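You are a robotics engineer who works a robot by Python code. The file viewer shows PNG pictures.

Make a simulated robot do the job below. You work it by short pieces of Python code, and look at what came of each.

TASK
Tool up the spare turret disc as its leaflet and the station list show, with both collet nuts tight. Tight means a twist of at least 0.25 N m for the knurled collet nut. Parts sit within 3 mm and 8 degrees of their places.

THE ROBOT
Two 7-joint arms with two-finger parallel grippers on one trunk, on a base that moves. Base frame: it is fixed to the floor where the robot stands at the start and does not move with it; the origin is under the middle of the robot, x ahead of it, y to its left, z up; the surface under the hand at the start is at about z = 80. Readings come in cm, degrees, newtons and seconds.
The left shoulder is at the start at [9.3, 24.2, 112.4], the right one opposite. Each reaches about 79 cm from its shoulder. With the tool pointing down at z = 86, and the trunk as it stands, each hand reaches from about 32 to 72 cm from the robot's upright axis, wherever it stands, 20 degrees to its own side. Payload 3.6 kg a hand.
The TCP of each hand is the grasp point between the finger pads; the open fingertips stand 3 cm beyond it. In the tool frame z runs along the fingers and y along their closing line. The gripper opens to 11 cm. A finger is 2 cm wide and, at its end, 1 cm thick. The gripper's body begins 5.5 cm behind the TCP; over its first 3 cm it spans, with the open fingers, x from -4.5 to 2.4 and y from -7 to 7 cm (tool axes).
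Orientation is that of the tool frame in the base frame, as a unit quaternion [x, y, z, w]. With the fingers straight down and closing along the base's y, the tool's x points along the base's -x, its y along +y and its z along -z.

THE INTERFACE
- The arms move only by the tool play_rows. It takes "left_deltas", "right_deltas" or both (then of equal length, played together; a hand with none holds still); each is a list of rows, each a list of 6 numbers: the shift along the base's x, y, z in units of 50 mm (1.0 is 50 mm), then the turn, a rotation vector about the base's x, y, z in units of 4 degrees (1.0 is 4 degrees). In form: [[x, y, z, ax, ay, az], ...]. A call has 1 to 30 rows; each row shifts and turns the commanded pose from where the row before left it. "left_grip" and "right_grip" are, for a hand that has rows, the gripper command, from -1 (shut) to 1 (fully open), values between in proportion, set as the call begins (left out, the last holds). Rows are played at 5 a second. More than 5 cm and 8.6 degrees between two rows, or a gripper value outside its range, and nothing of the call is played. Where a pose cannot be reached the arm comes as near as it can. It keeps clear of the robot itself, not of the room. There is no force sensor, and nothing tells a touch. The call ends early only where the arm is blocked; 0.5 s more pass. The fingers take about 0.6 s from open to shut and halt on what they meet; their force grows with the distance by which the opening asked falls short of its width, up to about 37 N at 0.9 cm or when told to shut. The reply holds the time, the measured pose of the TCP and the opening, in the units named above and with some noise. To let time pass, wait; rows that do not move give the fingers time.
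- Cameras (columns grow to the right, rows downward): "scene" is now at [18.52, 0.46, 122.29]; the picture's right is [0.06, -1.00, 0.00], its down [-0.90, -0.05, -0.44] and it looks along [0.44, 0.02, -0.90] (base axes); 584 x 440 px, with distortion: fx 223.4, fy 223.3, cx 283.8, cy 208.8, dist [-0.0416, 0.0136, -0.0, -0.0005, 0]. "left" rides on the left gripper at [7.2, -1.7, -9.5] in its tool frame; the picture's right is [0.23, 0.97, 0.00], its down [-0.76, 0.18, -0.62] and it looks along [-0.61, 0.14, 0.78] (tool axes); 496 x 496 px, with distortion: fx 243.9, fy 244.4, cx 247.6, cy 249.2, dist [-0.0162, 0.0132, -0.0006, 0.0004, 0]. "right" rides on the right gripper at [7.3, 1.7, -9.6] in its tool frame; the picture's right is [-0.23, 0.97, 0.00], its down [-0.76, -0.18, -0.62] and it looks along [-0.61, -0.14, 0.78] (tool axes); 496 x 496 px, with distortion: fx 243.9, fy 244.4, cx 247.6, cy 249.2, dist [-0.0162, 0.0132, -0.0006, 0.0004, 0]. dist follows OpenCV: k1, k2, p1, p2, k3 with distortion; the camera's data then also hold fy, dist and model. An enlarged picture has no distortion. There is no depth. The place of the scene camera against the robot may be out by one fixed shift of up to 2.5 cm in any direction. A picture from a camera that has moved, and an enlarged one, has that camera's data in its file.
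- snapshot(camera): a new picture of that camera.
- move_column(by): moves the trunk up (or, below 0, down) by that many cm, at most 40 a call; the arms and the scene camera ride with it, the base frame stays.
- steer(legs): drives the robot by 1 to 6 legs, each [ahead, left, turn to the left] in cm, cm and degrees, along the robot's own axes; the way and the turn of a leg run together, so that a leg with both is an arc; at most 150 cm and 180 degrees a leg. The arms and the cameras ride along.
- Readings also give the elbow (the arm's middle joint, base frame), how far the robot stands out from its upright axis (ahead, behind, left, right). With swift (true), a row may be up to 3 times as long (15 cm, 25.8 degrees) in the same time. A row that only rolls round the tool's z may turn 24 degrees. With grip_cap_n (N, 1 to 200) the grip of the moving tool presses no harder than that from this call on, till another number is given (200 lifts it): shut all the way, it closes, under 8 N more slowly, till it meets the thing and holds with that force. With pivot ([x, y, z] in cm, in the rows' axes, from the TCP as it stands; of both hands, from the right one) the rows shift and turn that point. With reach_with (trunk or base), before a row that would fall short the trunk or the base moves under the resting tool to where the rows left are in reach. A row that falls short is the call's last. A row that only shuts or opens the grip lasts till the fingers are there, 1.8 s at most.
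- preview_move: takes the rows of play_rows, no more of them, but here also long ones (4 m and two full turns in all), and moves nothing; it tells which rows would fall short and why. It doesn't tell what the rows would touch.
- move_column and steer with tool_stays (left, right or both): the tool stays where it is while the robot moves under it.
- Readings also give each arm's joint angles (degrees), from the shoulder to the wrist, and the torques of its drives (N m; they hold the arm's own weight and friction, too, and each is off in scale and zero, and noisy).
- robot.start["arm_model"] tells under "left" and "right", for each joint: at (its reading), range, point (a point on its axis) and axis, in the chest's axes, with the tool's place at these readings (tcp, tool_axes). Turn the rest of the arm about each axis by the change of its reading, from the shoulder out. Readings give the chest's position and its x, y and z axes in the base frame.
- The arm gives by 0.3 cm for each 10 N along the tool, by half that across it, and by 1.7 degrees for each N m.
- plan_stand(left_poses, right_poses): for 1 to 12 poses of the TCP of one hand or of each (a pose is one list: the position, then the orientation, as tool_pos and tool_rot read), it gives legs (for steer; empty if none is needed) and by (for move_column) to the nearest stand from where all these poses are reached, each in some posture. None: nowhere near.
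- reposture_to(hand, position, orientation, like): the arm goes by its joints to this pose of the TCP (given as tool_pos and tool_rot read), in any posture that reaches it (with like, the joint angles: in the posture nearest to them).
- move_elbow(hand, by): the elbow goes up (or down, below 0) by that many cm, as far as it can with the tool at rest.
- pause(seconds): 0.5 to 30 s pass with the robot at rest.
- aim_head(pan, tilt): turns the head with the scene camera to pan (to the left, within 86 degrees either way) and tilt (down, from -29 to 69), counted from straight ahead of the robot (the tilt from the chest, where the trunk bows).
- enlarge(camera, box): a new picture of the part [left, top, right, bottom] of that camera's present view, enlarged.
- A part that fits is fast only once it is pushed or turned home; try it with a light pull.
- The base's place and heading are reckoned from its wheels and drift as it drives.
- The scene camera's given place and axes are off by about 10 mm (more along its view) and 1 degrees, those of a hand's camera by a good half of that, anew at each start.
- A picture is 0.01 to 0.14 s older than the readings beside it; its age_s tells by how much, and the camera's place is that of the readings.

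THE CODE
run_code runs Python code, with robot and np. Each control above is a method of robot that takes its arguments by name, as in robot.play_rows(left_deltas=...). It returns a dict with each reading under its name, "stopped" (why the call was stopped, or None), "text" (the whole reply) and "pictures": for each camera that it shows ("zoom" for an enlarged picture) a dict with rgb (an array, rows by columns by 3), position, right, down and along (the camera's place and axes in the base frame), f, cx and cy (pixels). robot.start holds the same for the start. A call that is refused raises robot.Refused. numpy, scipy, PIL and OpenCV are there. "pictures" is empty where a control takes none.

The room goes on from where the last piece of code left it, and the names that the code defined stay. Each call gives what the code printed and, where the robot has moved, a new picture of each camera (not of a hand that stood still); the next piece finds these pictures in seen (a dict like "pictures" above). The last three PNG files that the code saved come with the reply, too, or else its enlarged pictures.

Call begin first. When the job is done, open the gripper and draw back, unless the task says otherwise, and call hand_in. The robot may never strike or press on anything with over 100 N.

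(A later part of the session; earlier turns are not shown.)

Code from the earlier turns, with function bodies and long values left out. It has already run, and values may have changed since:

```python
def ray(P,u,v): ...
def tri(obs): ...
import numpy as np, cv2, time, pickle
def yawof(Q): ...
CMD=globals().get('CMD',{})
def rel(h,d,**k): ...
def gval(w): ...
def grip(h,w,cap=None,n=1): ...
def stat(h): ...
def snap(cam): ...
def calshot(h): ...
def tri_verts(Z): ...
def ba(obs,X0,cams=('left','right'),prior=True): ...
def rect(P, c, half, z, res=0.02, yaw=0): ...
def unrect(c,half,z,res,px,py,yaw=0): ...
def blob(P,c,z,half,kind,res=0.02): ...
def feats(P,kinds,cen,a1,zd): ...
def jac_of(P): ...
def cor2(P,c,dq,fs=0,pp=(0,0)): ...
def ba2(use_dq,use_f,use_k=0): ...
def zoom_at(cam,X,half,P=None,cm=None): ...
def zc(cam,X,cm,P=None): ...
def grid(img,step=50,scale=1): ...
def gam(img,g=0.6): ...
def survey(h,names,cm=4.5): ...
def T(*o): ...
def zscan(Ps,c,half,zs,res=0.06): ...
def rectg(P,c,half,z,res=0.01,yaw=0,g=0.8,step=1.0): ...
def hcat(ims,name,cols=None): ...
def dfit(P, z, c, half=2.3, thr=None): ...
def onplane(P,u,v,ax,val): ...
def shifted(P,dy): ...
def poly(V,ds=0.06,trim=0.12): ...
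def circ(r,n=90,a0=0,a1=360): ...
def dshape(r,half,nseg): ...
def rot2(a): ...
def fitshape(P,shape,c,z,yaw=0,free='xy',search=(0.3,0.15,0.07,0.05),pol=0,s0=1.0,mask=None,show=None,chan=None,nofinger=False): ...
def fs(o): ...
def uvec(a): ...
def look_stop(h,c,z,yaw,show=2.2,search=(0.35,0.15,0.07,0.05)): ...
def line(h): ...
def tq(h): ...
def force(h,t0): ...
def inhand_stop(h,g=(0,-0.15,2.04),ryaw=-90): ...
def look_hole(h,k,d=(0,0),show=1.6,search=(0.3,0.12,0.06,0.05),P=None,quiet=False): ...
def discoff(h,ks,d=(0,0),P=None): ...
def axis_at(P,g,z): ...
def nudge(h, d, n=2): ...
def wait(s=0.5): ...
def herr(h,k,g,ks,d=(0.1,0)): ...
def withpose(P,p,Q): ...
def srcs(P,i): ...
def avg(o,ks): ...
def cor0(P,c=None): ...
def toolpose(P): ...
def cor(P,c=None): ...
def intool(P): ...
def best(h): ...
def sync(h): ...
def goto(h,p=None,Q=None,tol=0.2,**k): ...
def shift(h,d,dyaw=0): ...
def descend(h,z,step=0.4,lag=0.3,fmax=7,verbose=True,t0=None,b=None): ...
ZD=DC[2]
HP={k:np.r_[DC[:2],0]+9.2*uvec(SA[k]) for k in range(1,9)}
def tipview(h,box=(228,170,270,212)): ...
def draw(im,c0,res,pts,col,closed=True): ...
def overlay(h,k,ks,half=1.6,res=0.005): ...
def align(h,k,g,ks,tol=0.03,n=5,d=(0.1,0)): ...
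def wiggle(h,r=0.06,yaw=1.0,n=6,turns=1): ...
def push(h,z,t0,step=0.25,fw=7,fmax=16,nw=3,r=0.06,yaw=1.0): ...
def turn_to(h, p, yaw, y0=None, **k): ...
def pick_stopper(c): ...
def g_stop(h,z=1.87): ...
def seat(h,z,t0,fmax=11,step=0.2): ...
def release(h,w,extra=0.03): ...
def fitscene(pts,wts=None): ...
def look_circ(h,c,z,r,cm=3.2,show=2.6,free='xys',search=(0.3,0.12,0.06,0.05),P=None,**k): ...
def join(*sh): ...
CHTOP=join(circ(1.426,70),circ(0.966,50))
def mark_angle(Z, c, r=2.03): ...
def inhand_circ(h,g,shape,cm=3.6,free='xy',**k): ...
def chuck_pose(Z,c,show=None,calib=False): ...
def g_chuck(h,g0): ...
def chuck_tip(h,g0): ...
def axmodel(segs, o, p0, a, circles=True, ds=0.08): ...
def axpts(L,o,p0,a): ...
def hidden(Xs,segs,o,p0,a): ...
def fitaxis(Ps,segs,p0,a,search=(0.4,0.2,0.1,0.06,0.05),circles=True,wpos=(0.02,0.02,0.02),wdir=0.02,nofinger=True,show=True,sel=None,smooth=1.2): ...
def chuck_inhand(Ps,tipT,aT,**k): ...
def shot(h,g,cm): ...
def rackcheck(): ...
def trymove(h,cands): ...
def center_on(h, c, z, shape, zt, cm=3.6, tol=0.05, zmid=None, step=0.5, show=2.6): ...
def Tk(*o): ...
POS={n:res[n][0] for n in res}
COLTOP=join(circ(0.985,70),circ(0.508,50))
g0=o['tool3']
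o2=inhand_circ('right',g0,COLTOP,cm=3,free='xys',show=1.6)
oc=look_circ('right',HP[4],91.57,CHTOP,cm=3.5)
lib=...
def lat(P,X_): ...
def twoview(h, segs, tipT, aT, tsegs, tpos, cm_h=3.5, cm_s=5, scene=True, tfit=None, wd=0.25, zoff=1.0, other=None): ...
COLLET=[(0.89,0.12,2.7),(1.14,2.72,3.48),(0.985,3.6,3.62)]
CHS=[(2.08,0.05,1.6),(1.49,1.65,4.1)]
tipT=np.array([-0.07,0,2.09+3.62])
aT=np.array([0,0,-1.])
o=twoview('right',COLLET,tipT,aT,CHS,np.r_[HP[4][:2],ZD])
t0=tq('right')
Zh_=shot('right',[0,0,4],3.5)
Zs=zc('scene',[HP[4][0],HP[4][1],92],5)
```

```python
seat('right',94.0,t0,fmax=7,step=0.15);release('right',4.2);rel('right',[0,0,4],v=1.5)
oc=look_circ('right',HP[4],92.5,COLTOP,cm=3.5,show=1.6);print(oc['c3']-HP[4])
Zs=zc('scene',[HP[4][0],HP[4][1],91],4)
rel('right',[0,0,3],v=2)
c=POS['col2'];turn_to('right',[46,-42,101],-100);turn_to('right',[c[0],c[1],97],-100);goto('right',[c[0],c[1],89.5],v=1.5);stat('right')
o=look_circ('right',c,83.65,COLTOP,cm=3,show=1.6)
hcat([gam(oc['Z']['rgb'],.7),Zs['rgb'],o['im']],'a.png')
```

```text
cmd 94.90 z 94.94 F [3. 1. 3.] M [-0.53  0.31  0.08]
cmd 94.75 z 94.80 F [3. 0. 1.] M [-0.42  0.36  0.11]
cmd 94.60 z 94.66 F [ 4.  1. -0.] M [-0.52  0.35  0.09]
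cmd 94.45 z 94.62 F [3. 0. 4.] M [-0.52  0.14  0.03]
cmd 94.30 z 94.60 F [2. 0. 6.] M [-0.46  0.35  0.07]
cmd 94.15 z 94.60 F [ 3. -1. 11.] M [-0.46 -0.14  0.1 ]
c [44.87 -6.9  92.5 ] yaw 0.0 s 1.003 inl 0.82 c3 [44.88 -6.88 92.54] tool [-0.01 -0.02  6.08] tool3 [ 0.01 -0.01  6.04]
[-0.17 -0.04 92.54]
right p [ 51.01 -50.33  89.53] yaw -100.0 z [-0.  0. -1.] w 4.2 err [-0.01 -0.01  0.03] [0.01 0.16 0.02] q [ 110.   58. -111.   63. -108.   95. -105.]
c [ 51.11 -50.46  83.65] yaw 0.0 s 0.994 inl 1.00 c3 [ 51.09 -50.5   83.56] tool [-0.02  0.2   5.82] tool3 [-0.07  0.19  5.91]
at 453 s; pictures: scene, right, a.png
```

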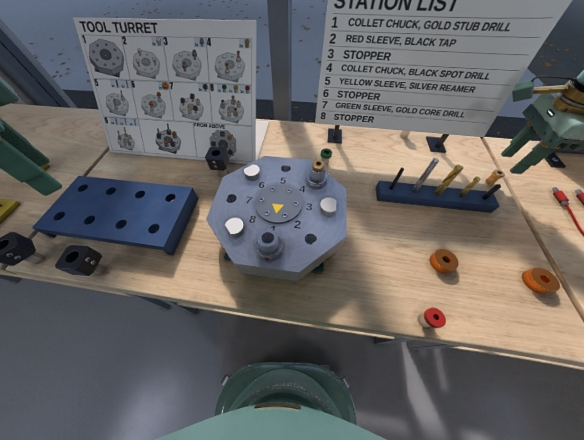

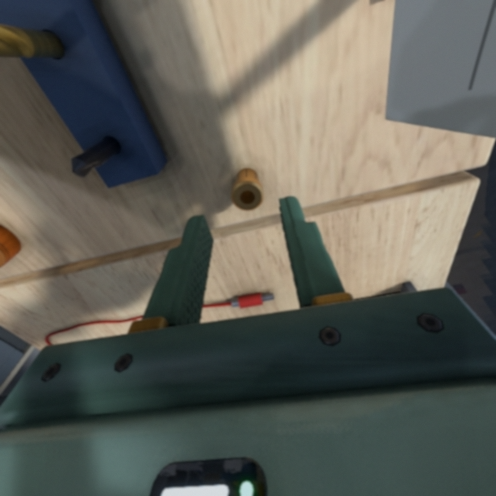

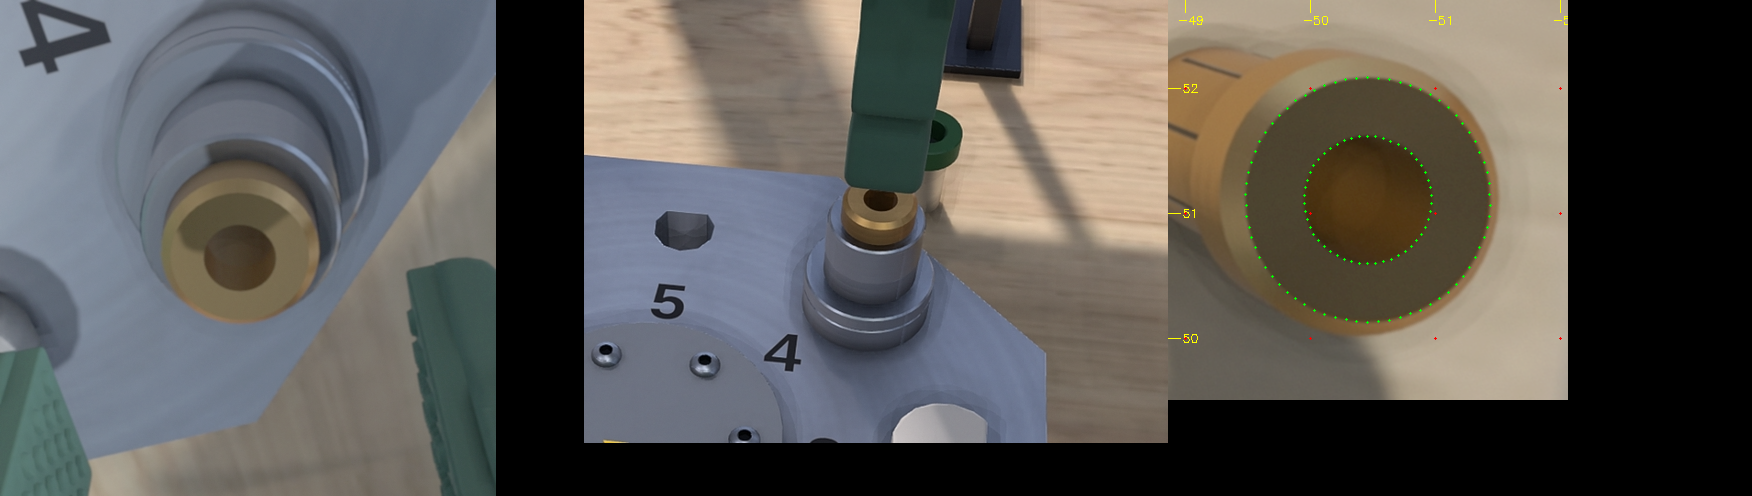

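```python
lib=r'''
def twoview(h,segs,tipT,aT,tsegs,tpos,cm_h=3.5,cm_s=5,others=('scene',),wd=0.15,zoff=1.0,tcirc=None,ss=(0.35,0.2,0.1,0.06,0.05),wdir=0.5):
    # 3D offset from the held part's tip to the top centre of a vertical target; each camera gives the two components across its ray
    P=snap(h);tp,tR=toolpose(P);tip=tp+tR@tipT;a=tR@aT;rows=[];rhs=[];ims=[];out={}
    ztop=tpos[2]+tsegs[-1][2];mid=np.r_[tpos[:2],ztop]
    Zs_=[zc(h,(tip+mid)/2+[0,0,zoff],cm_h,P)]+[zc(c,(tip+mid)/2+[0,0,0.3],cm_s) for c in others]
    for i,Z in enumerate(Zs_):
        sr=(0.12,0.08,0.05,0.04) if i==0 else ss;Q=cor(Z)
        tp0=np.array(tpos,float)
        def selt(fp_): return lambda L,Xs,P_:~hidden(Xs,[(r+.1,s0-.1,s1) for r,s0,s1 in segs],Q['position'],fp_[0],fp_[1])
        ft=fitaxis([Z],tsegs,tp0,[0,0,1],search=(0.3,0.2,0.1,0.06,0.05),wpos=(.05,.05,.15),wdir=5,sel=selt((tip,a)))
        fp=fitaxis([Z],segs,tip+(ft['p']-tp0 if i else 0),a,search=sr,wpos=(.08,.08,.08),wdir=wdir)
        ft=fitaxis([Z],tsegs,ft['p'],[0,0,1],search=(0.08,0.05,0.04),wpos=(.05,.05,.15),wdir=5,sel=selt((fp['p'],fp['a'])))
        e=(ft['p']+ft['a']*tsegs[-1][2]-fp['p']);d=tip-Q['position'];d/=np.linalg.norm(d);n=np.r_[lat(Z,tip),0];m=np.cross(d,n)
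        for vec,w in((n,1),(m,0.7),(d,wd if i==0 else 0.02)):rows.append(vec*w);rhs.append(w*vec@e)
        if i==0:out['tipT']=tR.T@(fp['p']-tp);out['aT']=tR.T@fp['a']
        print(' ',Z['cam'],'e',e,'tilt',np.degrees(fp['a'][:2]),'inl',fp['inl'],ft['inl'])
        im=fp['ims'][0];k=(ft['ims'][0]!=gam(Z['rgb'],.7)).any(2);im[k]=ft['ims'][0][k];ims.append(im)
    e=np.linalg.lstsq(np.array(rows),np.array(rhs),rcond=None)[0];out['e']=e[:2];out['gap']=-e[2];out['ims']=ims;print('e',e,'res',np.array(rows)@e-rhs);return out
'''
open('lib10.py','w').write(lib);exec(lib)
o=center_on('right',o['c'],83.58,COLTOP,85.66,cm=3,show=1.6)
print(grip('right',0,cap=14));g0=np.array([0,0,2.1])
o1=inhand_circ('right',g0,COLTOP,cm=3,free='xys',show=1.6)
rel('right',[0,0,2],v=0.7);rel('right',[0,0,13.5],v=2)
turn_to('right',[36,-25,101.5],-150,v=2);turn_to('right',[HP[1][0],HP[1][1],101],-180,v=2);stat('right')
o2=inhand_circ('right',o1['tool3'],COLTOP,cm=3,free='xys',show=1.6)
tipT=o2['tool3']+[0,0,3.62]
rel('right',[0,0,91.57+0.55+tipT[2]-CMD['right'][0][2]],v=1.0)
o=twoview('right',COLLET,tipT,aT,CHS,np.r_[HP[1][:2],ZD]);hcat(o['ims'],'a.png')
```

```text
c [ 51.1  -50.49  83.58] yaw 0.0 s 1.000 inl 1.00 c3 [ 51.1  -50.49  83.58] tool [-0.06  0.19  5.89] tool3 [-0.06  0.19  5.89]
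cmd 85.66 z 85.61 lag -0.07 F [1. 1. 0.]
free
c [ 51.1  -50.46  83.58] yaw 0.0 s 1.000 inl 0.99 c3 [ 51.1  -50.46  83.58] tool [ 0.04 -0.08  2.  ] tool3 [ 0.04 -0.08  2.  ]
c [ 51.07 -50.41  83.58] yaw 0.0 s 1.000 inl 0.99 c3 [ 51.07 -50.41  83.58] tool [ 0.06 -0.02  2.  ] tool3 [ 0.06 -0.02  2.  ]
c [ 51.12 -50.46  83.58] yaw 0.0 s 1.000 inl 0.98 c3 [ 51.12 -50.46  83.58] tool [-0.01  0.07  2.  ] tool3 [-0.01  0.07  2.  ]
2.19
c [ 51.02 -50.45  83.46] yaw 0.0 s 1.004 inl 0.96 c3 [ 51.04 -50.42  83.51] tool [-0.05 -0.02  2.1 ] tool3 [-0.02 -0.01  2.06]
right p [ 30.44   1.73 101.03] yaw -180.0 z [-0. -0. -1.] w 2.19 err [0.08 0.02 0.03] [-0.    0.23 -0.  ] q [ 113.   10.  -86.  113. -114.  112.   66.]
c [30.35  1.65 98.95] yaw 0.0 s 1.005 inl 0.72 c3 [30.39  1.65 99.  ] tool [-0.02 -0.02  2.06] tool3 [ 0.01 -0.01  2.01]
  right e [ 0.05  0.1  -0.42] tilt [ 2.4 -0.2] inl [(140, 141)] [(266, 273)]
  scene e [ 0.45  0.18 -1.24] tilt [4.22 2.78] inl [(99, 118)] [(273, 309)]
e [ 0.03  0.1  -0.46] res [-0.    0.    0.01 -0.   -0.   -0.02]
at 472 s; pictures: scene, right, a.png
```

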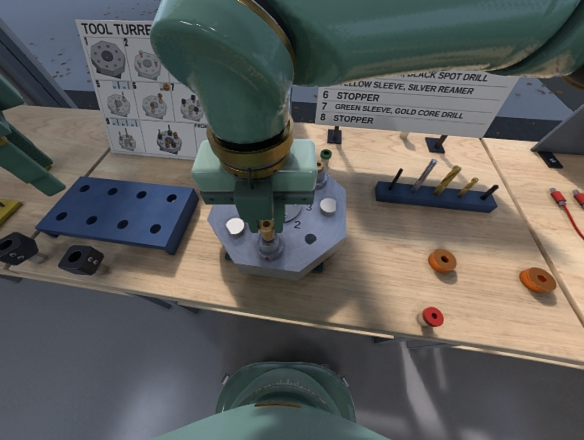

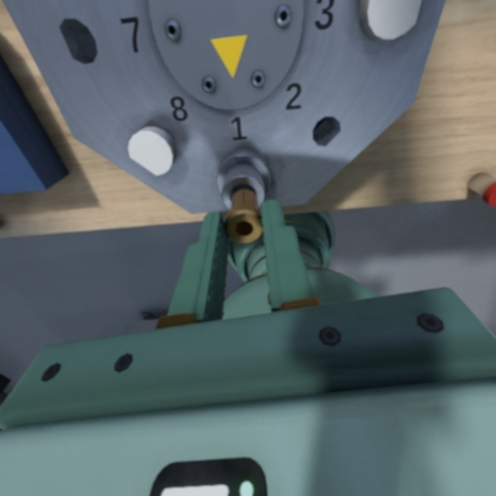

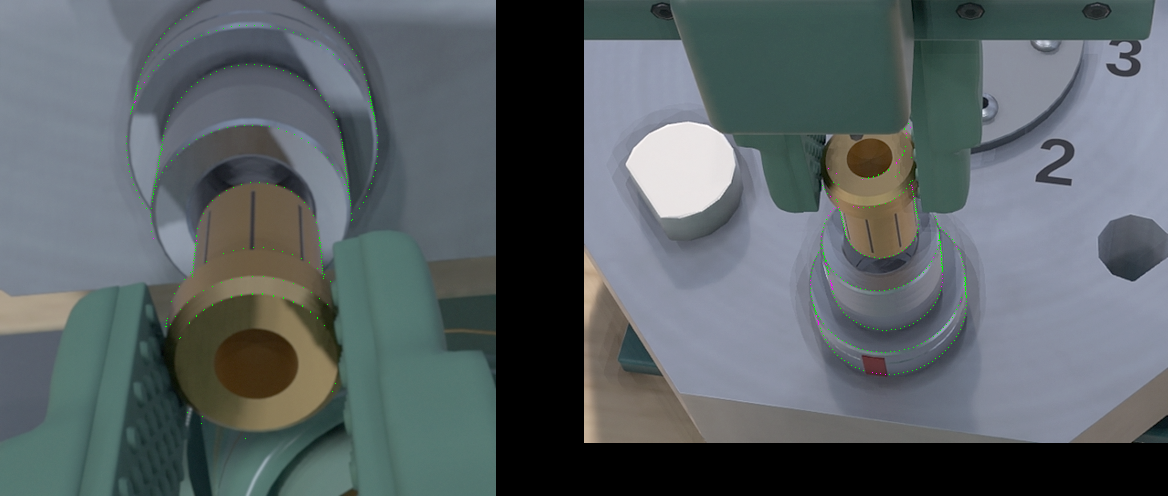

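```python
COLLET=[(0.89,0.2,2.7),(1.12,2.72,3.48),(0.985,3.6,3.62)]
shift('right',o['e']);o=twoview('right',COLLET,tipT,aT,CHS,np.r_[HP[1][:2],ZD],wdir=2)
if np.linalg.norm(o['e'])>0.04:shift('right',o['e']*.8)
t0=tq('right');ok=push('right',94.9,t0,step=0.25,fw=4.5,fmax=8,nw=2,r=0.06,yaw=0)
if ok:
    seat('right',94.0,t0,fmax=7,step=0.15);release('right',4.2);rel('right',[0,0,4],v=1.5)
    oc=look_circ('right',HP[1],92.5,COLTOP,cm=3.5,show=1.6);print(oc['c3']-HP[1])
Zh_=shot('right',[0,0,5],3.5);Zs=zc('scene',[HP[1][0],HP[1][1],92],5);hcat([gam(Zh_['rgb'],.7),Zs['rgb']],'a.png')
```

```text
right e [ 0.04  0.1  -0.37] tilt [1.77 0.05] inl [(142, 144)] [(261, 269)]
  scene e [ 0.64  0.2  -1.63] tilt [3.96 1.14] inl [(100, 114)] [(276, 309)]
e [ 0.01  0.09 -0.44] res [-0.02  0.    0.01 -0.02 -0.01 -0.03]
cmd 97.75 z 97.71 F [0. 0. 0.] M [0. 0. 0.]
cmd 97.50 z 97.38 F [1. 0. 0.] M [-0.04  0.23  0.07]
cmd 97.25 z 97.24 F [ 1.  1. -1.] M [-0.14  0.16  0.08]
cmd 97.00 z 96.88 F [-0. -0. -0.] M [ 0.07  0.   -0.02]
cmd 96.75 z 96.69 F [1. 1. 0.] M [-0.25  0.29  0.07]
cmd 96.50 z 96.40 F [ 2. -0. -2.] M [0.12 0.18 0.02]
cmd 96.25 z 96.06 F [-0.  2. -1.] M [-0.26 -0.13  0.01]
cmd 96.00 z 95.82 F [-0.  2.  0.] M [-0.33 -0.13 -0.02]
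cmd 95.75 z 95.60 F [ 1. -1.  1.] M [0.04 0.31 0.07]
cmd 95.50 z 95.36 F [2. 1. 1.] M [-0.17  0.34  0.04]
cmd 95.25 z 94.98 F [-1. -1. -2.] M [0.23 0.28 0.01]
cmd 95.00 z 94.92 F [-1.  1.  0.] M [-0.33  0.38  0.1 ]
cmd 94.90 z 94.90 F [ 3. -0. -1.] M [0.04 0.45 0.02]
cmd 94.90 z 94.90 F [ 3. -0. -1.] M [0.04 0.45 0.02]
cmd 94.75 z 94.67 F [ 3. -0.  1.] M [-0.14  0.27  0.07]
cmd 94.60 z 94.52 F [ 0. -0. -1.] M [0.08 0.29 0.03]
cmd 94.45 z 94.49 F [ 3. -1.  3.] M [-0.1   0.22  0.07]
cmd 94.30 z 94.50 F [ 3. -2.  9.] M [0.09 0.2  0.03]
c [30.37  1.68 92.5 ] yaw 0.0 s 0.997 inl 1.00 c3 [30.34  1.69 92.45] tool [ 0.14 -0.08  5.81] tool3 [ 0.11 -0.08  5.86]
[-0.02 -0.02 92.45]
at 488 s; pictures: scene, right, a.png
```

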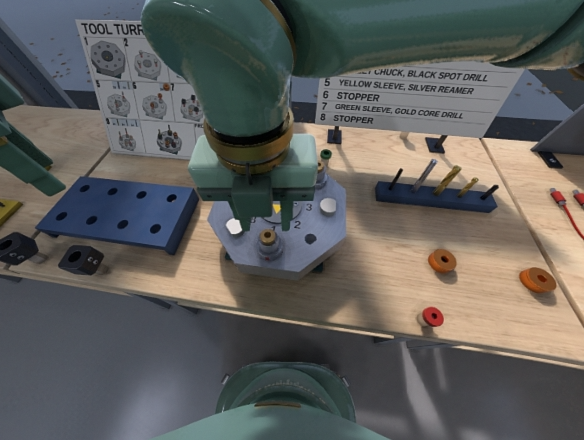

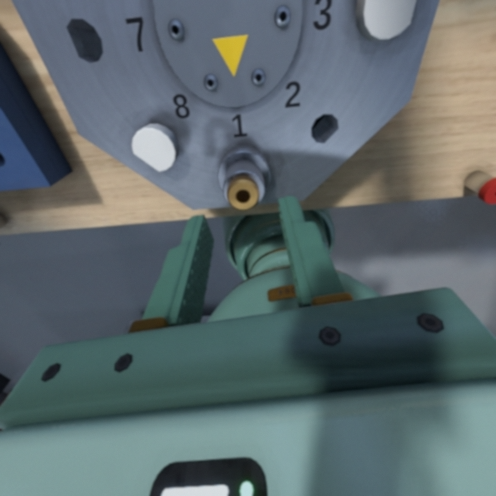

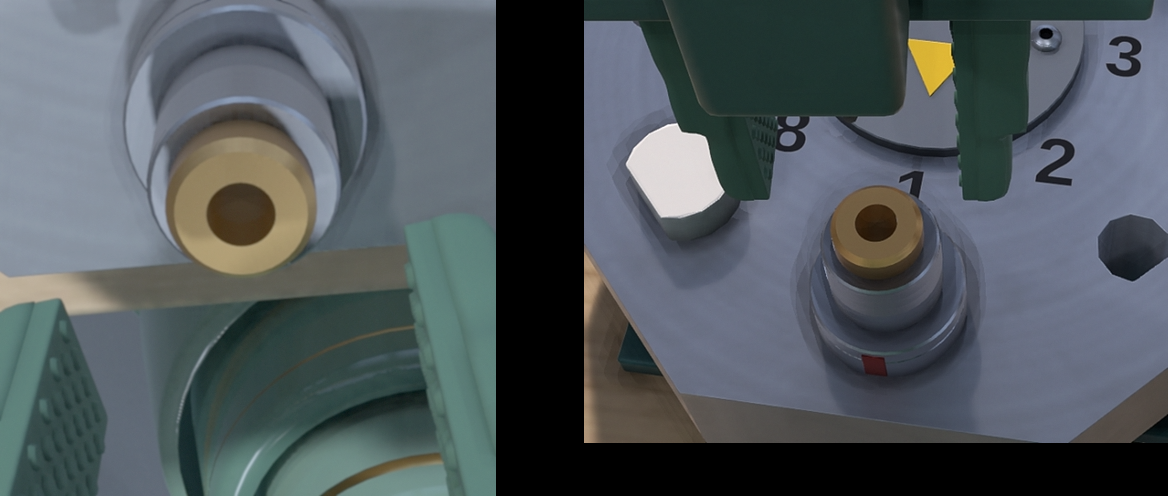

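```python
def hover_tool(n,yaw,r,depth=2.2,w=3.0,ztravel=101):
    h='right';c=POS[n];turn_to(h,[c[0],c[1],ztravel],yaw,grip=gval(w));goto(h,[c[0],c[1],c[2]+4.2],v=1.5)
    def meas():
        Z=zc(h,[c[0],c[1],(c[2]+82.9)/2],max(3.2,(c[2]-82.9)*.55));f=fitshape(Z,circ(r+0.05,60,-95,95),c,82.92,yawof(toolpose(Z)[1])+180,'xy',show=1.5,search=(.25,.1,.05,.04),nofinger=True)
        tp,tR=toolpose(Z);e=f['c'][:2]-(tp+tR[:,2]*(c[2]-1-tp[2])/tR[2,2])[:2];print(fs(f),'e',e);return f,e,Z
    f,e,Z=meas();shift(h,np.r_[e,-1.0]);ok=descend(h,c[2]-depth+3.0,step=0.6,verbose=1)
    f,e,Z=meas()
    if np.linalg.norm(e)>0.06:shift(h,e);f,e,Z=meas()
    return f,Z
rel('right',[0,0,3]);f,Z=hover_tool('stub',-187.7,0.5)
Zs=zc('scene',POS['stub'],6);hcat([f['im'],gam(Z['rgb'],.7),Zs['rgb']],'a.png')
```

```text
c [ 45.16 -39.24  82.92] yaw 352.5 s 1.000 inl 1.00 c3 [ 45.16 -39.24  82.92] e [0.12 0.02]
cmd 89.28 z 89.34 lag 0.08 F [ 4.  2. -0.]
free
c [ 45.12 -39.19  82.92] yaw 352.5 s 1.000 inl 1.00 c3 [ 45.12 -39.19  82.92] e [0.17 0.12]
c [ 45.18 -39.24  82.92] yaw 352.4 s 1.000 inl 1.00 c3 [ 45.18 -39.24  82.92] e [-0.07 -0.09]
at 501 s; pictures: scene, right, a.png
```

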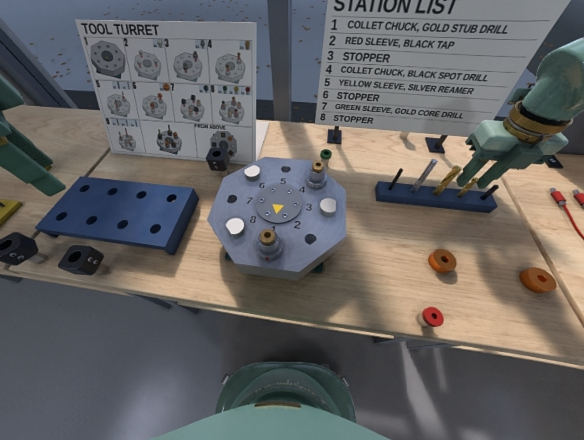

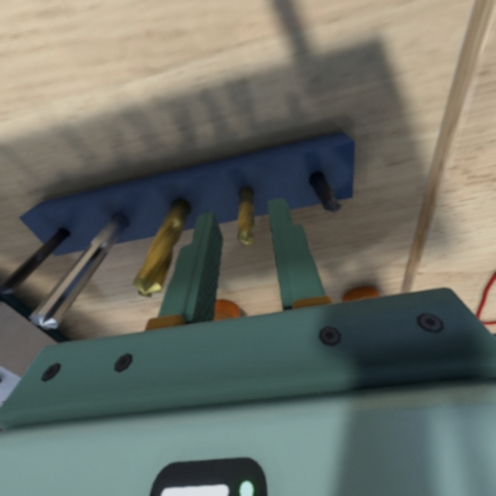

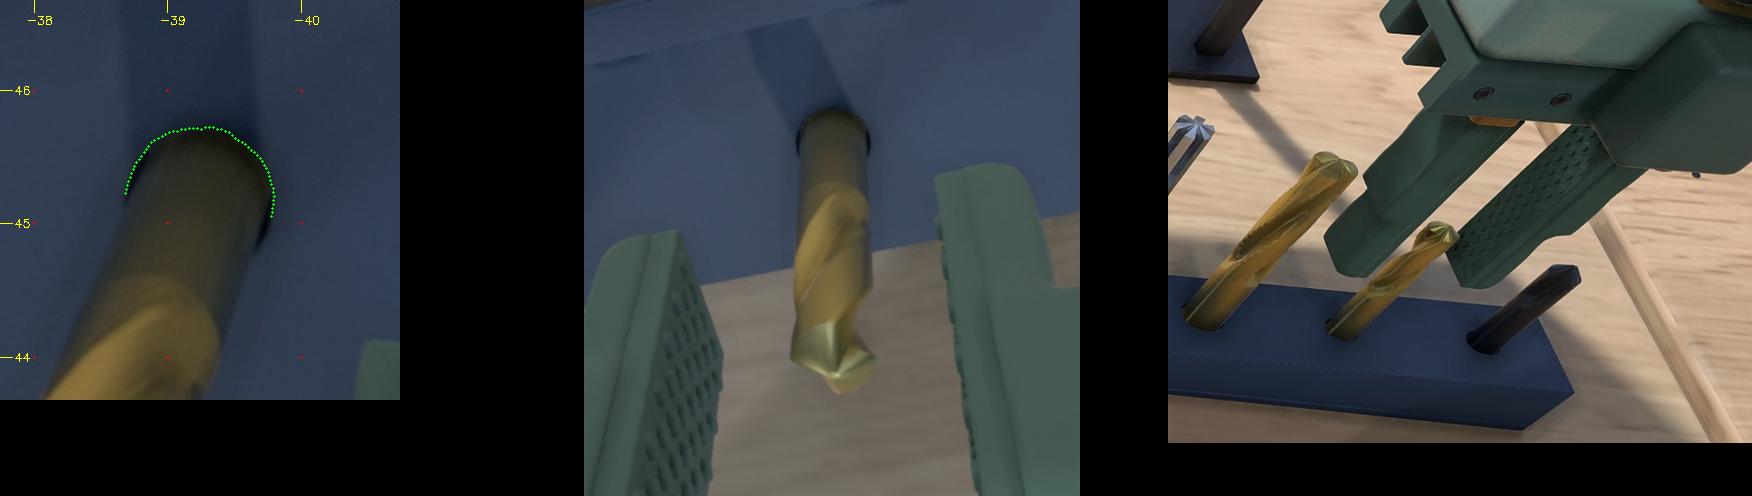

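```python
shift('right',[-0.05,0.05*-1,0]);print(grip('right',0,cap=14));zg=best('right')[0][2]
t0=tq('right');rel('right',[0,0,1.0],v=0.5);print(force('right',t0)[:3]);rel('right',[0,0,2.5],v=0.8);rel('right',[0,0,11.5],v=2)
turn_to('right',[HP[1][0],HP[1][1],104],-180,v=2);stat('right');print(zg)
Zh_=shot('right',[0,0,5],3.5);Zs=zc('scene',[HP[1][0],HP[1][1],96],5);hcat([grid(gam(Zh_['rgb'],.7)),grid(Zs['rgb'])],'a.png')
```

```text
0.9
[-2.07 -0.93  0.13]
right p [ 30.29   1.64 104.06] yaw -179.7 z [-0.  0. -1.] w 0.9 err [-0.07 -0.07  0.06] [0.23 0.11 0.34] q [ 116.   11.  -83.  111. -112.  115.   64.]
89.31276513402298
at 513 s; pictures: scene, right, a.png
```

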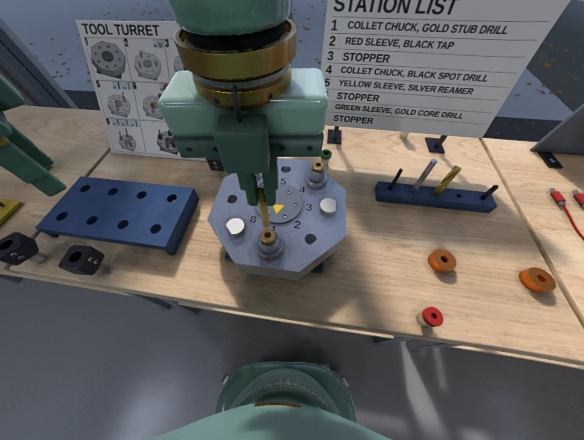

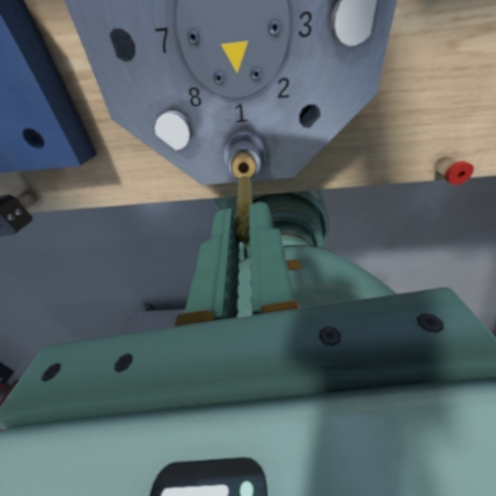

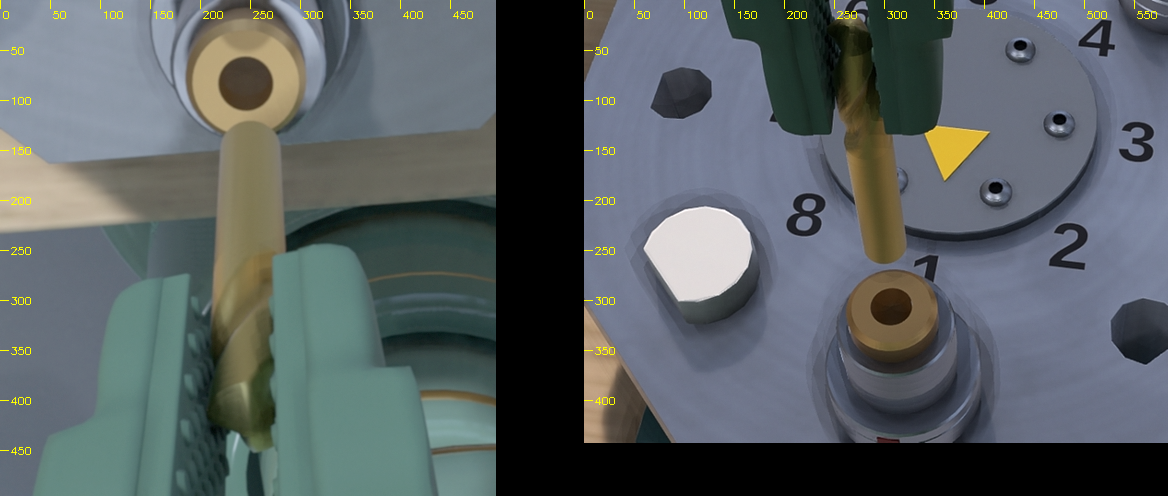

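```python
COLT=[(1.49,1.65,4.1),(1.12,4.17,4.93),(0.985,5.05,5.07),(0.508,5.08,5.09)]
def findtip(h,r,Zh_,uv,xoff=0):
    # depth of the lower end from its near rim in the hand picture, for a part on the tool's axis
    N=intool(Zh_);o,d=ray(N,*uv);n=o[:2]/np.linalg.norm(o[:2]);t=(r+xoff-o[:2]@n)/(d[:2]@n);return o+t*d
print(findtip('right',0.5,Zh_,(250,121)))
a=tri([(dict(cor(Zh_),position=cor(Zh_)['position']-[0.5,0,0]),250,121),(dict(cor(Zs),position=cor(Zs)['position']+[0.5,0,0]),301,264)]);tp,tR=toolpose(Zh_);print(a,tR.T@(a[0]-tp))
DR=[(0.49,0.06,4.3)];tipT=np.array([0,0,(tR.T@(a[0]-tp))[2]]);aT=np.array([0,0,-1.])
rel('right',[0,0,92.5+0.9+tipT[2]-CMD['right'][0][2]],v=1.0)
o=twoview('right',DR,tipT,aT,COLT,np.r_[HP[1][:2],ZD],cm_h=3,cm_s=4,wdir=1);print(o['tipT'],o['aT']);hcat(o['ims'],'a.png')
```

```text
[0.49 0.11 8.44]
(array([30.17,  1.53, 95.4 ]), [0.02, 0.02]) [-0.11  0.06  8.68]
  right e [-0.13 -0.04 -1.39] tilt [ 0.62 -0.34] inl [(109, 110)] [(236, 249)]
  scene e [-0.13 -0.03 -0.59] tilt [-0.09 -0.47] inl [(136, 137)] [(297, 340)]
e [ 0.04 -0.04 -0.97] res [ 0.05 -0.01 -0.07  0.04  0.03  0.01]
[0.04 0.01 8.47] [ 0.01  0.   -1.  ]
at 515 s; pictures: scene, right, a.png
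```

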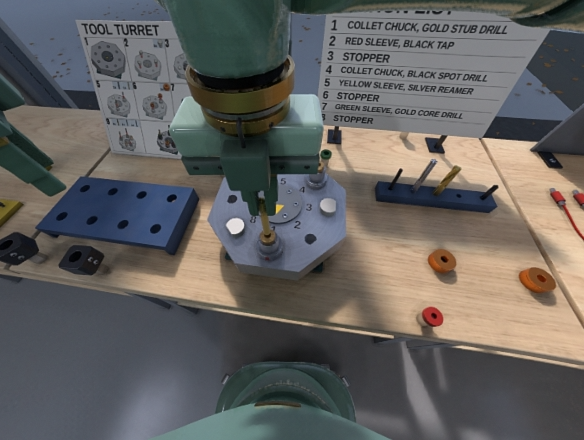

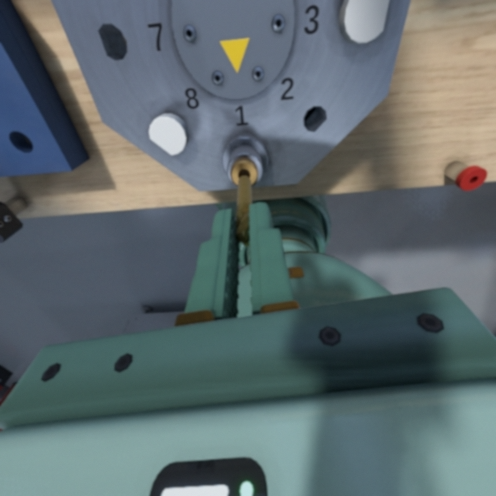

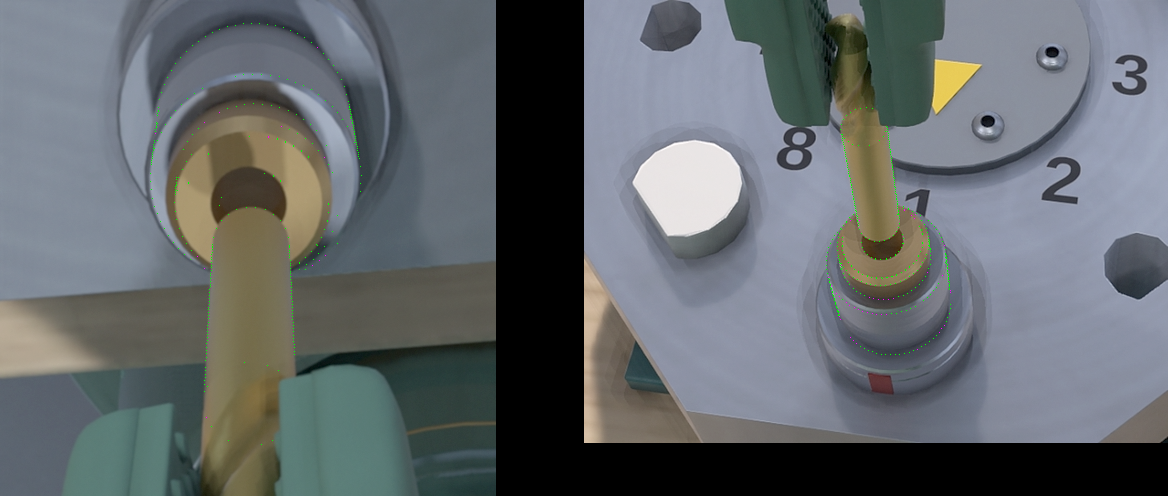

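```python
tipT=np.array([0.0,0.01,8.6]);shift('right',[0.02,-0.04,-0.7])
for i in range(3):
    o=twoview('right',DR,tipT,aT,COLT,np.r_[HP[1][:2],ZD],cm_h=3,cm_s=4,wdir=1)
    if np.linalg.norm(o['e'])<0.03 or i==2:break
    shift('right',o['e']*.9)
ims=o['ims'];t0=tq('right');z0=CMD['right'][0][2]
ok=push('right',z0-1.5,t0,step=0.2,fw=4,fmax=7,nw=2,r=0.06,yaw=0)
Zh_=shot('right',[0,0,6],3);Zs=zc('scene',[HP[1][0],HP[1][1],94],4);hcat(ims+[gam(Zh_['rgb'],.7),Zs['rgb']],'a.png',2)
```

```text
right e [-0.22  0.04 -0.7 ] tilt [ 0.21 -0.31] inl [(116, 119)] [(217, 235)]
  scene e [0.1  0.07 0.02] tilt [ 3.29 -0.01] inl [(126, 128)] [(238, 290)]
e [ 0.07  0.02 -0.04] res [ 0.05 -0.   -0.11  0.05  0.04  0.  ]
  right e [-0.23  0.   -0.71] tilt [ 0.51 -0.35] inl [(118, 118)] [(231, 244)]
  scene e [ 0.09  0.05 -0.05] tilt [3.83 0.09] inl [(125, 129)] [(234, 295)]
e [ 0.04 -0.01 -0.08] res [ 0.05 -0.   -0.1   0.05  0.04 -0.  ]
  right e [-0.29  0.08 -0.64] tilt [ 0.48 -0.38] inl [(116, 117)] [(231, 240)]
  scene e [-0.19  0.09  0.01] tilt [-0.37 -0.69] inl [(131, 133)] [(295, 338)]
e [-0.11  0.08 -0.21] res [ 0.04 -0.   -0.07  0.03  0.03  0.  ]
cmd 101.38 z 101.44 F [0. 0. 0.] M [0. 0. 0.]
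cmd 101.18 z 101.23 F [-0. -2. -1.] M [0.45 0.08 0.  ]
cmd 100.98 z 101.15 F [ 1. -2. -1.] M [0.54 0.06 0.  ]
cmd 100.78 z 101.14 F [-1. -3.  6.] M [ 0.52 -0.22 -0.06]
  wiggled: z 100.88 F [ 0. -1. -1.]
cmd 100.58 z 100.68 F [-0. -2. -3.] M [ 0.56 -0.05 -0.05]
cmd 100.38 z 100.44 F [-1. -2. -1.] M [ 0.4  -0.14 -0.05]
cmd 100.18 z 100.27 F [-0.  2. -1.] M [-0.02  0.11  0.02]
cmd 99.98 z 100.12 F [-1. -1.  1.] M [ 0.44  0.01 -0.04]
cmd 99.88 z 100.02 F [-0. -1. -1.] M [ 0.46  0.18 -0.07]
at 522 s; pictures: scene, right, a.png
```

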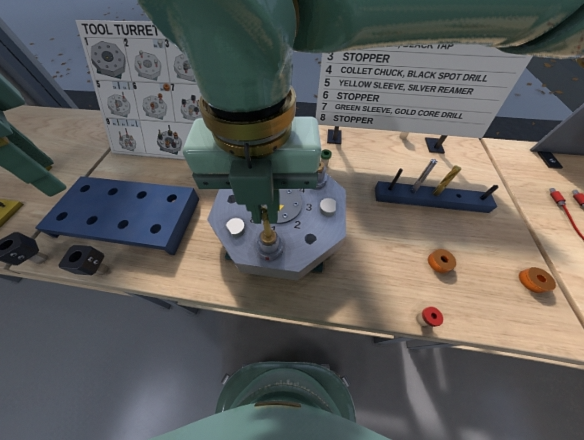

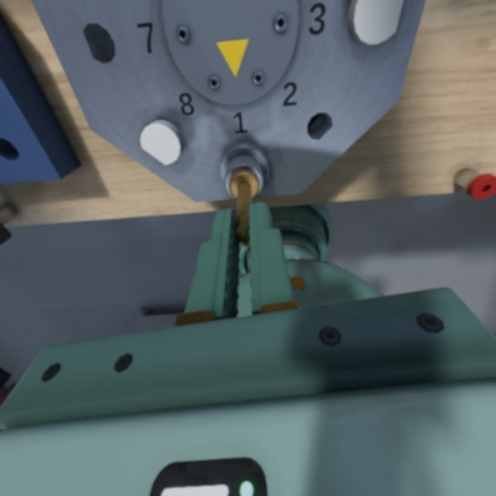

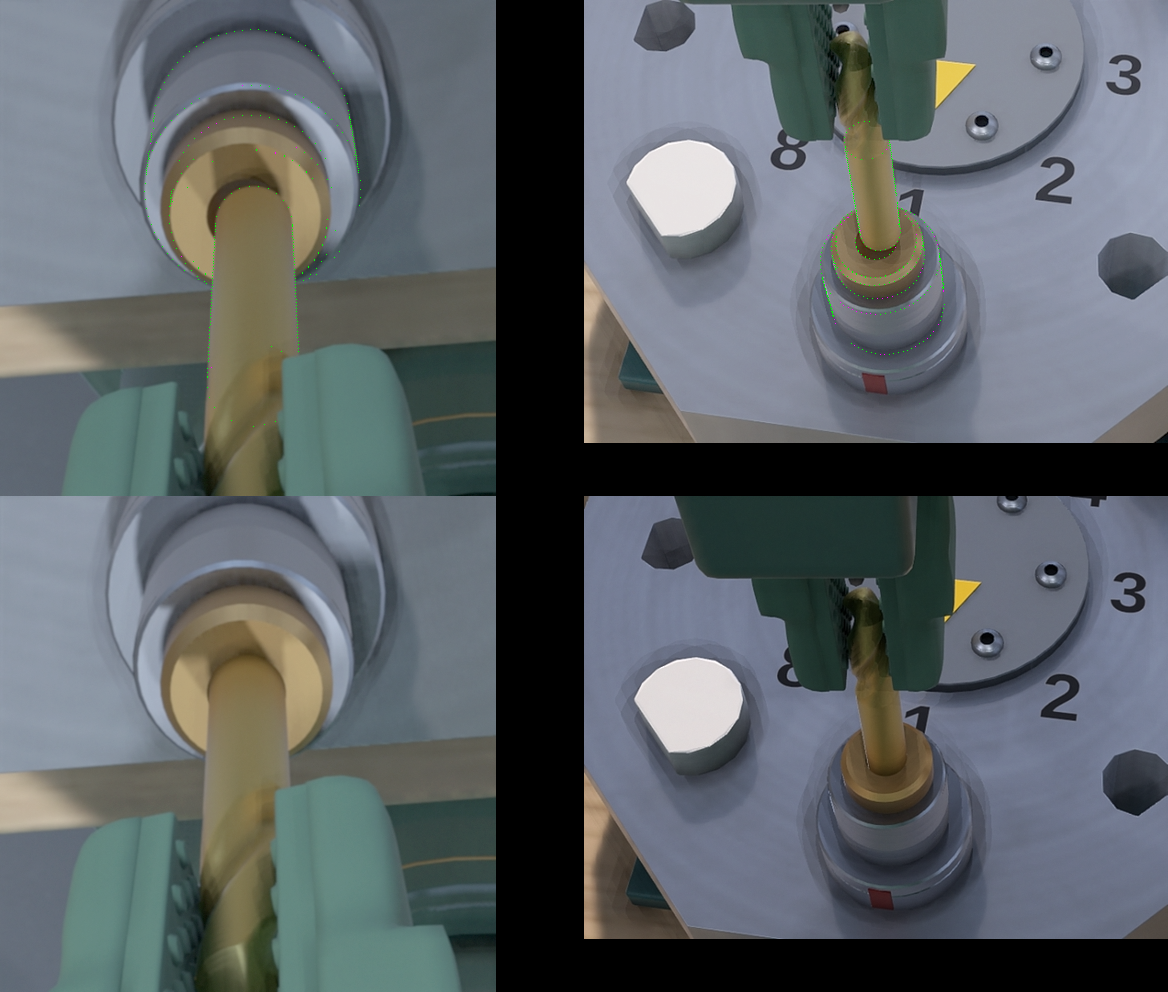

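```python
ok=push('right',95.75,t0,step=0.35,fw=5,fmax=7,nw=1,r=0.05,yaw=0)
Zh_=shot('right',[0,0,3],3);Zs=zc('scene',[HP[1][0],HP[1][1],94],4);hcat([gam(Zh_['rgb'],.7),Zs['rgb']],'a.png',2)
```

```text
cmd 99.88 z 100.02 F [-0. -1. -1.] M [ 0.46  0.18 -0.07]
cmd 99.53 z 99.64 F [ 1. -1. -1.] M [0.35 0.37 0.  ]
cmd 99.18 z 99.26 F [-1. -1. -1.] M [ 0.29 -0.13 -0.08]
cmd 98.83 z 98.90 F [ 1. -1. -0.] M [ 0.35  0.24 -0.02]
cmd 98.48 z 98.64 F [ 1. -2. -0.] M [0.39 0.22 0.  ]
cmd 98.13 z 98.30 F [ 1. -1. -1.] M [0.29 0.17 0.  ]
cmd 97.78 z 97.89 F [ 1. -2. -1.] M [0.46 0.35 0.03]
cmd 97.43 z 97.54 F [ 1. -2. -1.] M [ 0.47  0.2  -0.06]
cmd 97.08 z 97.31 F [ 2. -2.  1.] M [ 0.44  0.41 -0.03]
cmd 96.73 z 97.33 F [ 3. -4. 13.] M [0.43 0.35 0.07]
  wiggled: z 97.35 F [ 0. -2.  9.]
at 528 s; pictures: scene, right, a.png
```

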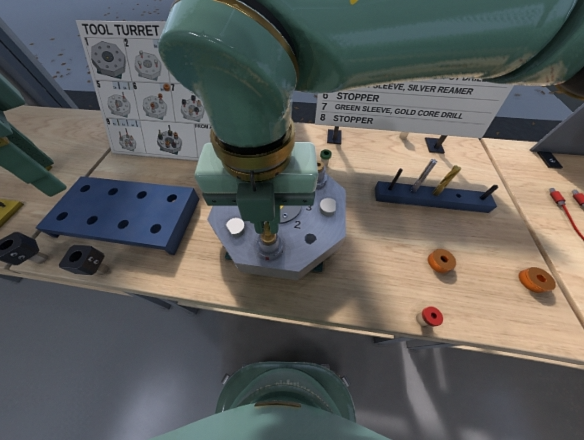

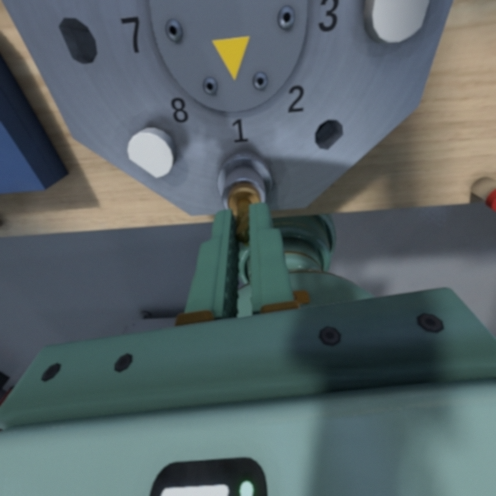

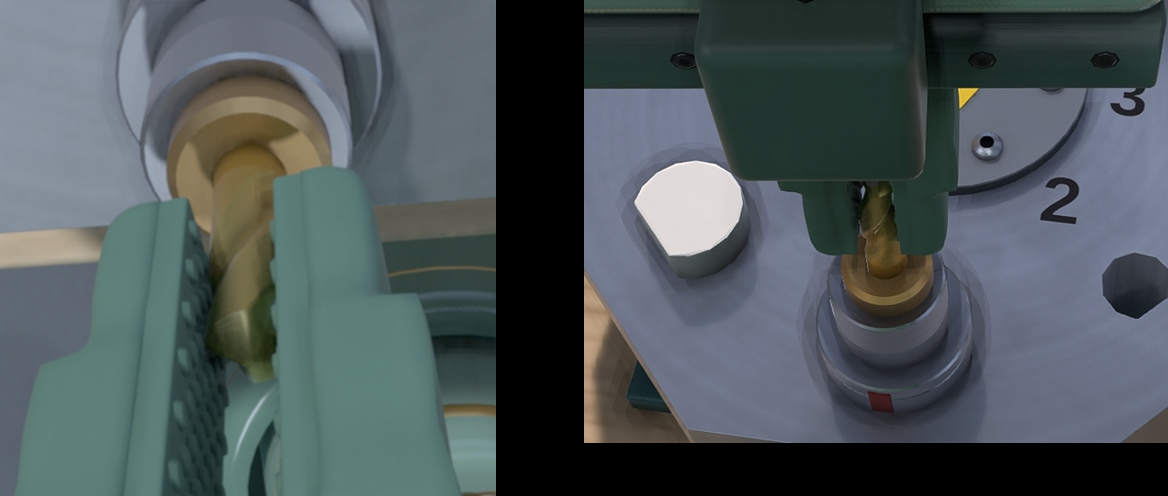

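```python
release('right',3.0);rel('right',[0,0,5.5],v=1.5)
Zs1=zc('scene',[HP[1][0],HP[1][1],93],5)
turn_to('right',[36,-22,103],-150)
f,Z=hover_tool('spot',-100,0.5,ztravel=102)
print(grip('right',0,cap=14));zg=best('right')[0][2]
t0=tq('right');rel('right',[0,0,1.0],v=0.5);print(force('right',t0)[:3]);rel('right',[0,0,2.5],v=0.8);rel('right',[0,0,12],v=2)
turn_to('right',[HP[4][0],HP[4][1],103],-100,v=2);stat('right');print(zg)
tipT=np.array([0,0,8.62]);tipT[2]=zg-(89.31-8.62)
rel('right',[0,0,92.5+1.0+tipT[2]-CMD['right'][0][2]],v=1.0)
DR=[(0.49,0.06,3.8)]
o=twoview('right',DR,tipT,aT,COLT,np.r_[HP[4][:2],ZD],cm_h=3,cm_s=4,wdir=1);print(o['tipT'],o['aT']);hcat(o['ims']+[Zs1['rgb']],'a.png')
```

```text
c [ 44.46 -44.13  82.92] yaw 80.3 s 1.000 inl 1.00 c3 [ 44.46 -44.13  82.92] e [ 0.07 -0.08]
cmd 88.16 z 88.09 lag -0.04 F [2. 1. 1.]
free
c [ 44.49 -44.04  82.92] yaw 80.3 s 1.000 inl 0.97 c3 [ 44.49 -44.04  82.92] e [0.2  0.04]
c [ 44.47 -44.07  82.92] yaw 80.3 s 1.000 inl 1.00 c3 [ 44.47 -44.07  82.92] e [-0.04  0.01]
0.89
[-0.79 -0.19 -2.14]
right p [ 45.25  -6.88 102.99] yaw -100.1 z [-0.  0. -1.] w 0.88 err [ 0.2  -0.04 -0.01] [ 0.01  0.16 -0.07] q [ 120.   21.  -97.   91. -108.  109.  -46.]
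88.19666151044422
  right e [-0.08  0.07 -0.74] tilt [ 0.17 -0.49] inl [(101, 101)] [(337, 343)]
  scene e [-0.28  0.03 -0.84] tilt [ 0.48 -0.6 ] inl [(80, 80)] [(307, 363)]
e [-0.12 -0.   -0.96] res [ 0.01  0.01  0.04  0.01 -0.02  0.  ]
[-0.11 -0.04  7.76] [-0.01  0.   -1.  ]
at 557 s; pictures: scene, right, a.png
```

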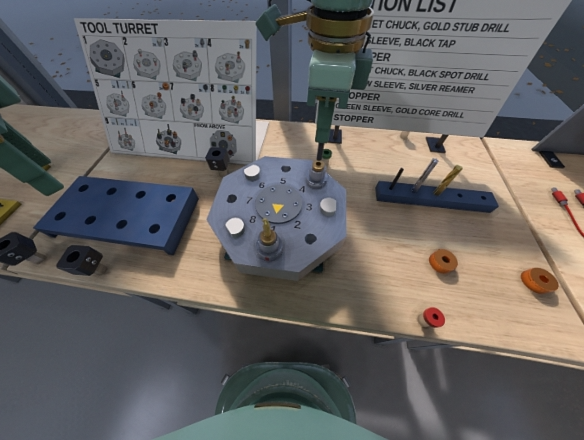

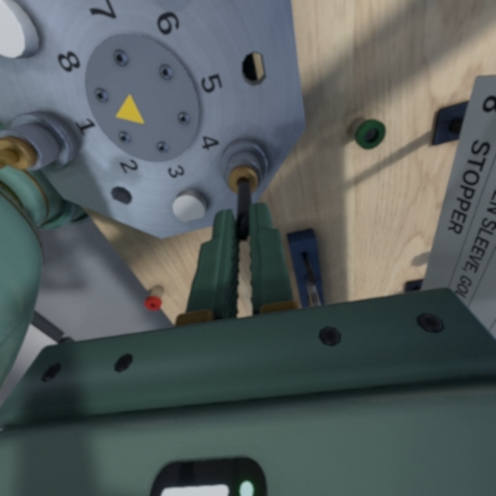

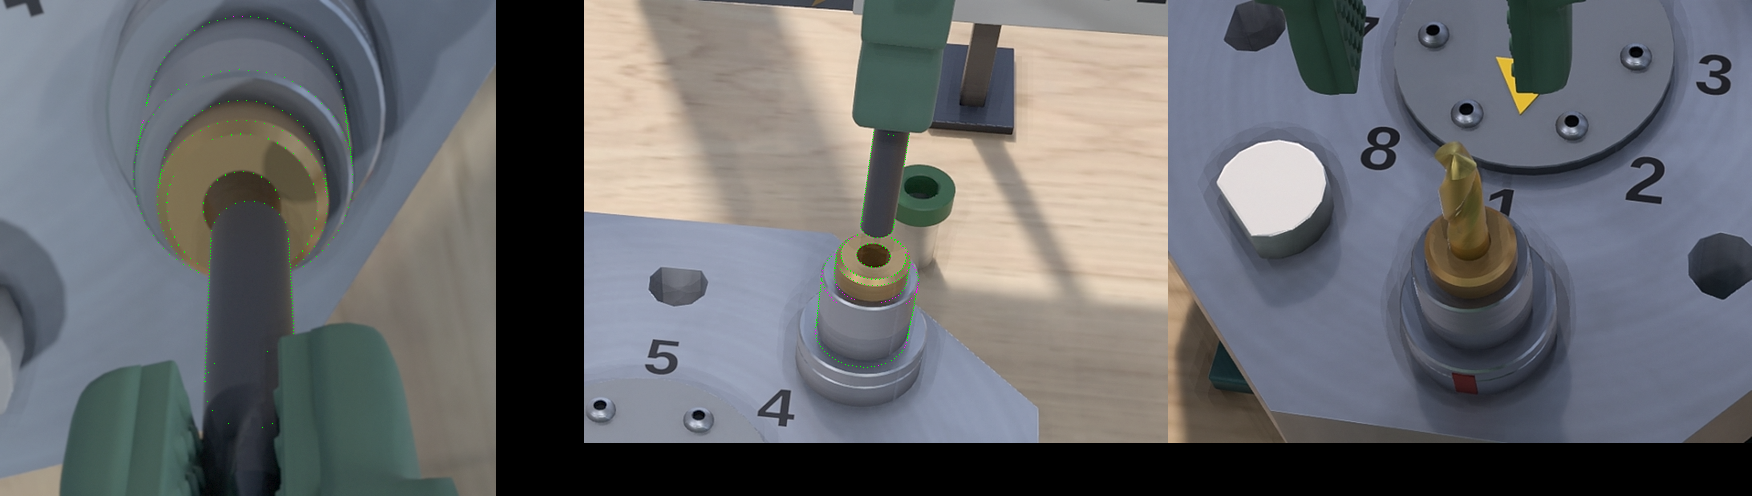

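```python
tipT=np.array([-0.05,-0.02,7.55]);shift('right',np.r_[o['e'],-0.6])
for i in range(3):
    o=twoview('right',DR,tipT,aT,COLT,np.r_[HP[4][:2],ZD],cm_h=3,cm_s=4,wdir=1)
    if np.linalg.norm(o['e'])<0.035 or i==2:break
    shift('right',o['e']*.8)
ims=o['ims'];t0=tq('right');z0=CMD['right'][0][2]
ok=push('right',z0-1.2,t0,step=0.2,fw=4,fmax=7,nw=2,r=0.06,yaw=0)
if ok:ok=push('right',95.75,t0,step=0.3,fw=5,fmax=7,nw=1,r=0.05,yaw=0)
Zh_=shot('right',[0,0,3],3);Zs=zc('scene',[HP[4][0],HP[4][1],94],4);hcat([gam(Zh_['rgb'],.7),Zs['rgb']],'a.png',2)
```

```text
right e [-0.04  0.03 -0.14] tilt [-0.28 -1.34] inl [(98, 99)] [(320, 335)]
  scene e [-0.06 -0.01  0.16] tilt [-0.29 -0.22] inl [(95, 98)] [(268, 330)]
e [-0.02  0.02  0.05] res [-0.03 -0.06 -0.03 -0.04  0.04  0.  ]
cmd 100.41 z 100.32 F [0. 0. 0.] M [0. 0. 0.]
cmd 100.21 z 100.25 F [-1. -2.  0.] M [ 0.21 -0.23 -0.07]
cmd 100.01 z 100.11 F [ 0. -0. -0.] M [-0.03  0.12 -0.02]
cmd 99.81 z 99.90 F [ 0. -0.  1.] M [-0.04  0.04 -0.03]
cmd 99.61 z 99.64 F [-2. -2. -0.] M [ 0.42 -0.22 -0.12]
cmd 99.41 z 99.45 F [-2. -2.  2.] M [ 0.42  0.17 -0.01]
cmd 99.21 z 99.15 F [-1. -1.  0.] M [ 0.05 -0.07 -0.04]
cmd 99.21 z 99.15 F [-1. -1.  0.] M [ 0.05 -0.07 -0.04]
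cmd 98.91 z 98.81 F [0. 1. 1.] M [-0.01  0.04 -0.06]
cmd 98.61 z 98.70 F [-1.  2.  1.] M [-0.03  0.11 -0.06]
cmd 98.31 z 98.49 F [-2. -1.  0.] M [ 0.47 -0.3  -0.12]
cmd 98.01 z 98.23 F [-2. -2.  1.] M [ 0.56 -0.14 -0.06]
cmd 97.71 z 97.86 F [-1. -1.  1.] M [ 0.47 -0.   -0.08]
cmd 97.41 z 97.46 F [1. 2. 1.] M [-0.06  0.29 -0.02]
cmd 97.11 z 97.21 F [1. 2. 1.] M [ 0.08  0.34 -0.02]
cmd 96.81 z 96.89 F [2. 3. 1.] M [-0.13  0.13 -0.06]
cmd 96.51 z 96.52 F [-1.  1.  1.] M [ 0.35  0.02 -0.07]
cmd 96.21 z 96.30 F [-1.  2.  2.] M [ 0.13  0.08 -0.04]
cmd 95.91 z 96.27 F [-1. -2.  6.] M [ 0.58 -0.09 -0.07]
  wiggled: z 96.27 F [3. 2. 6.]
cmd 95.76 z 96.26 F [-1. -1. 13.] M [ 0.43 -0.01 -0.07]
at 570 s; pictures: scene, right, a.png
```

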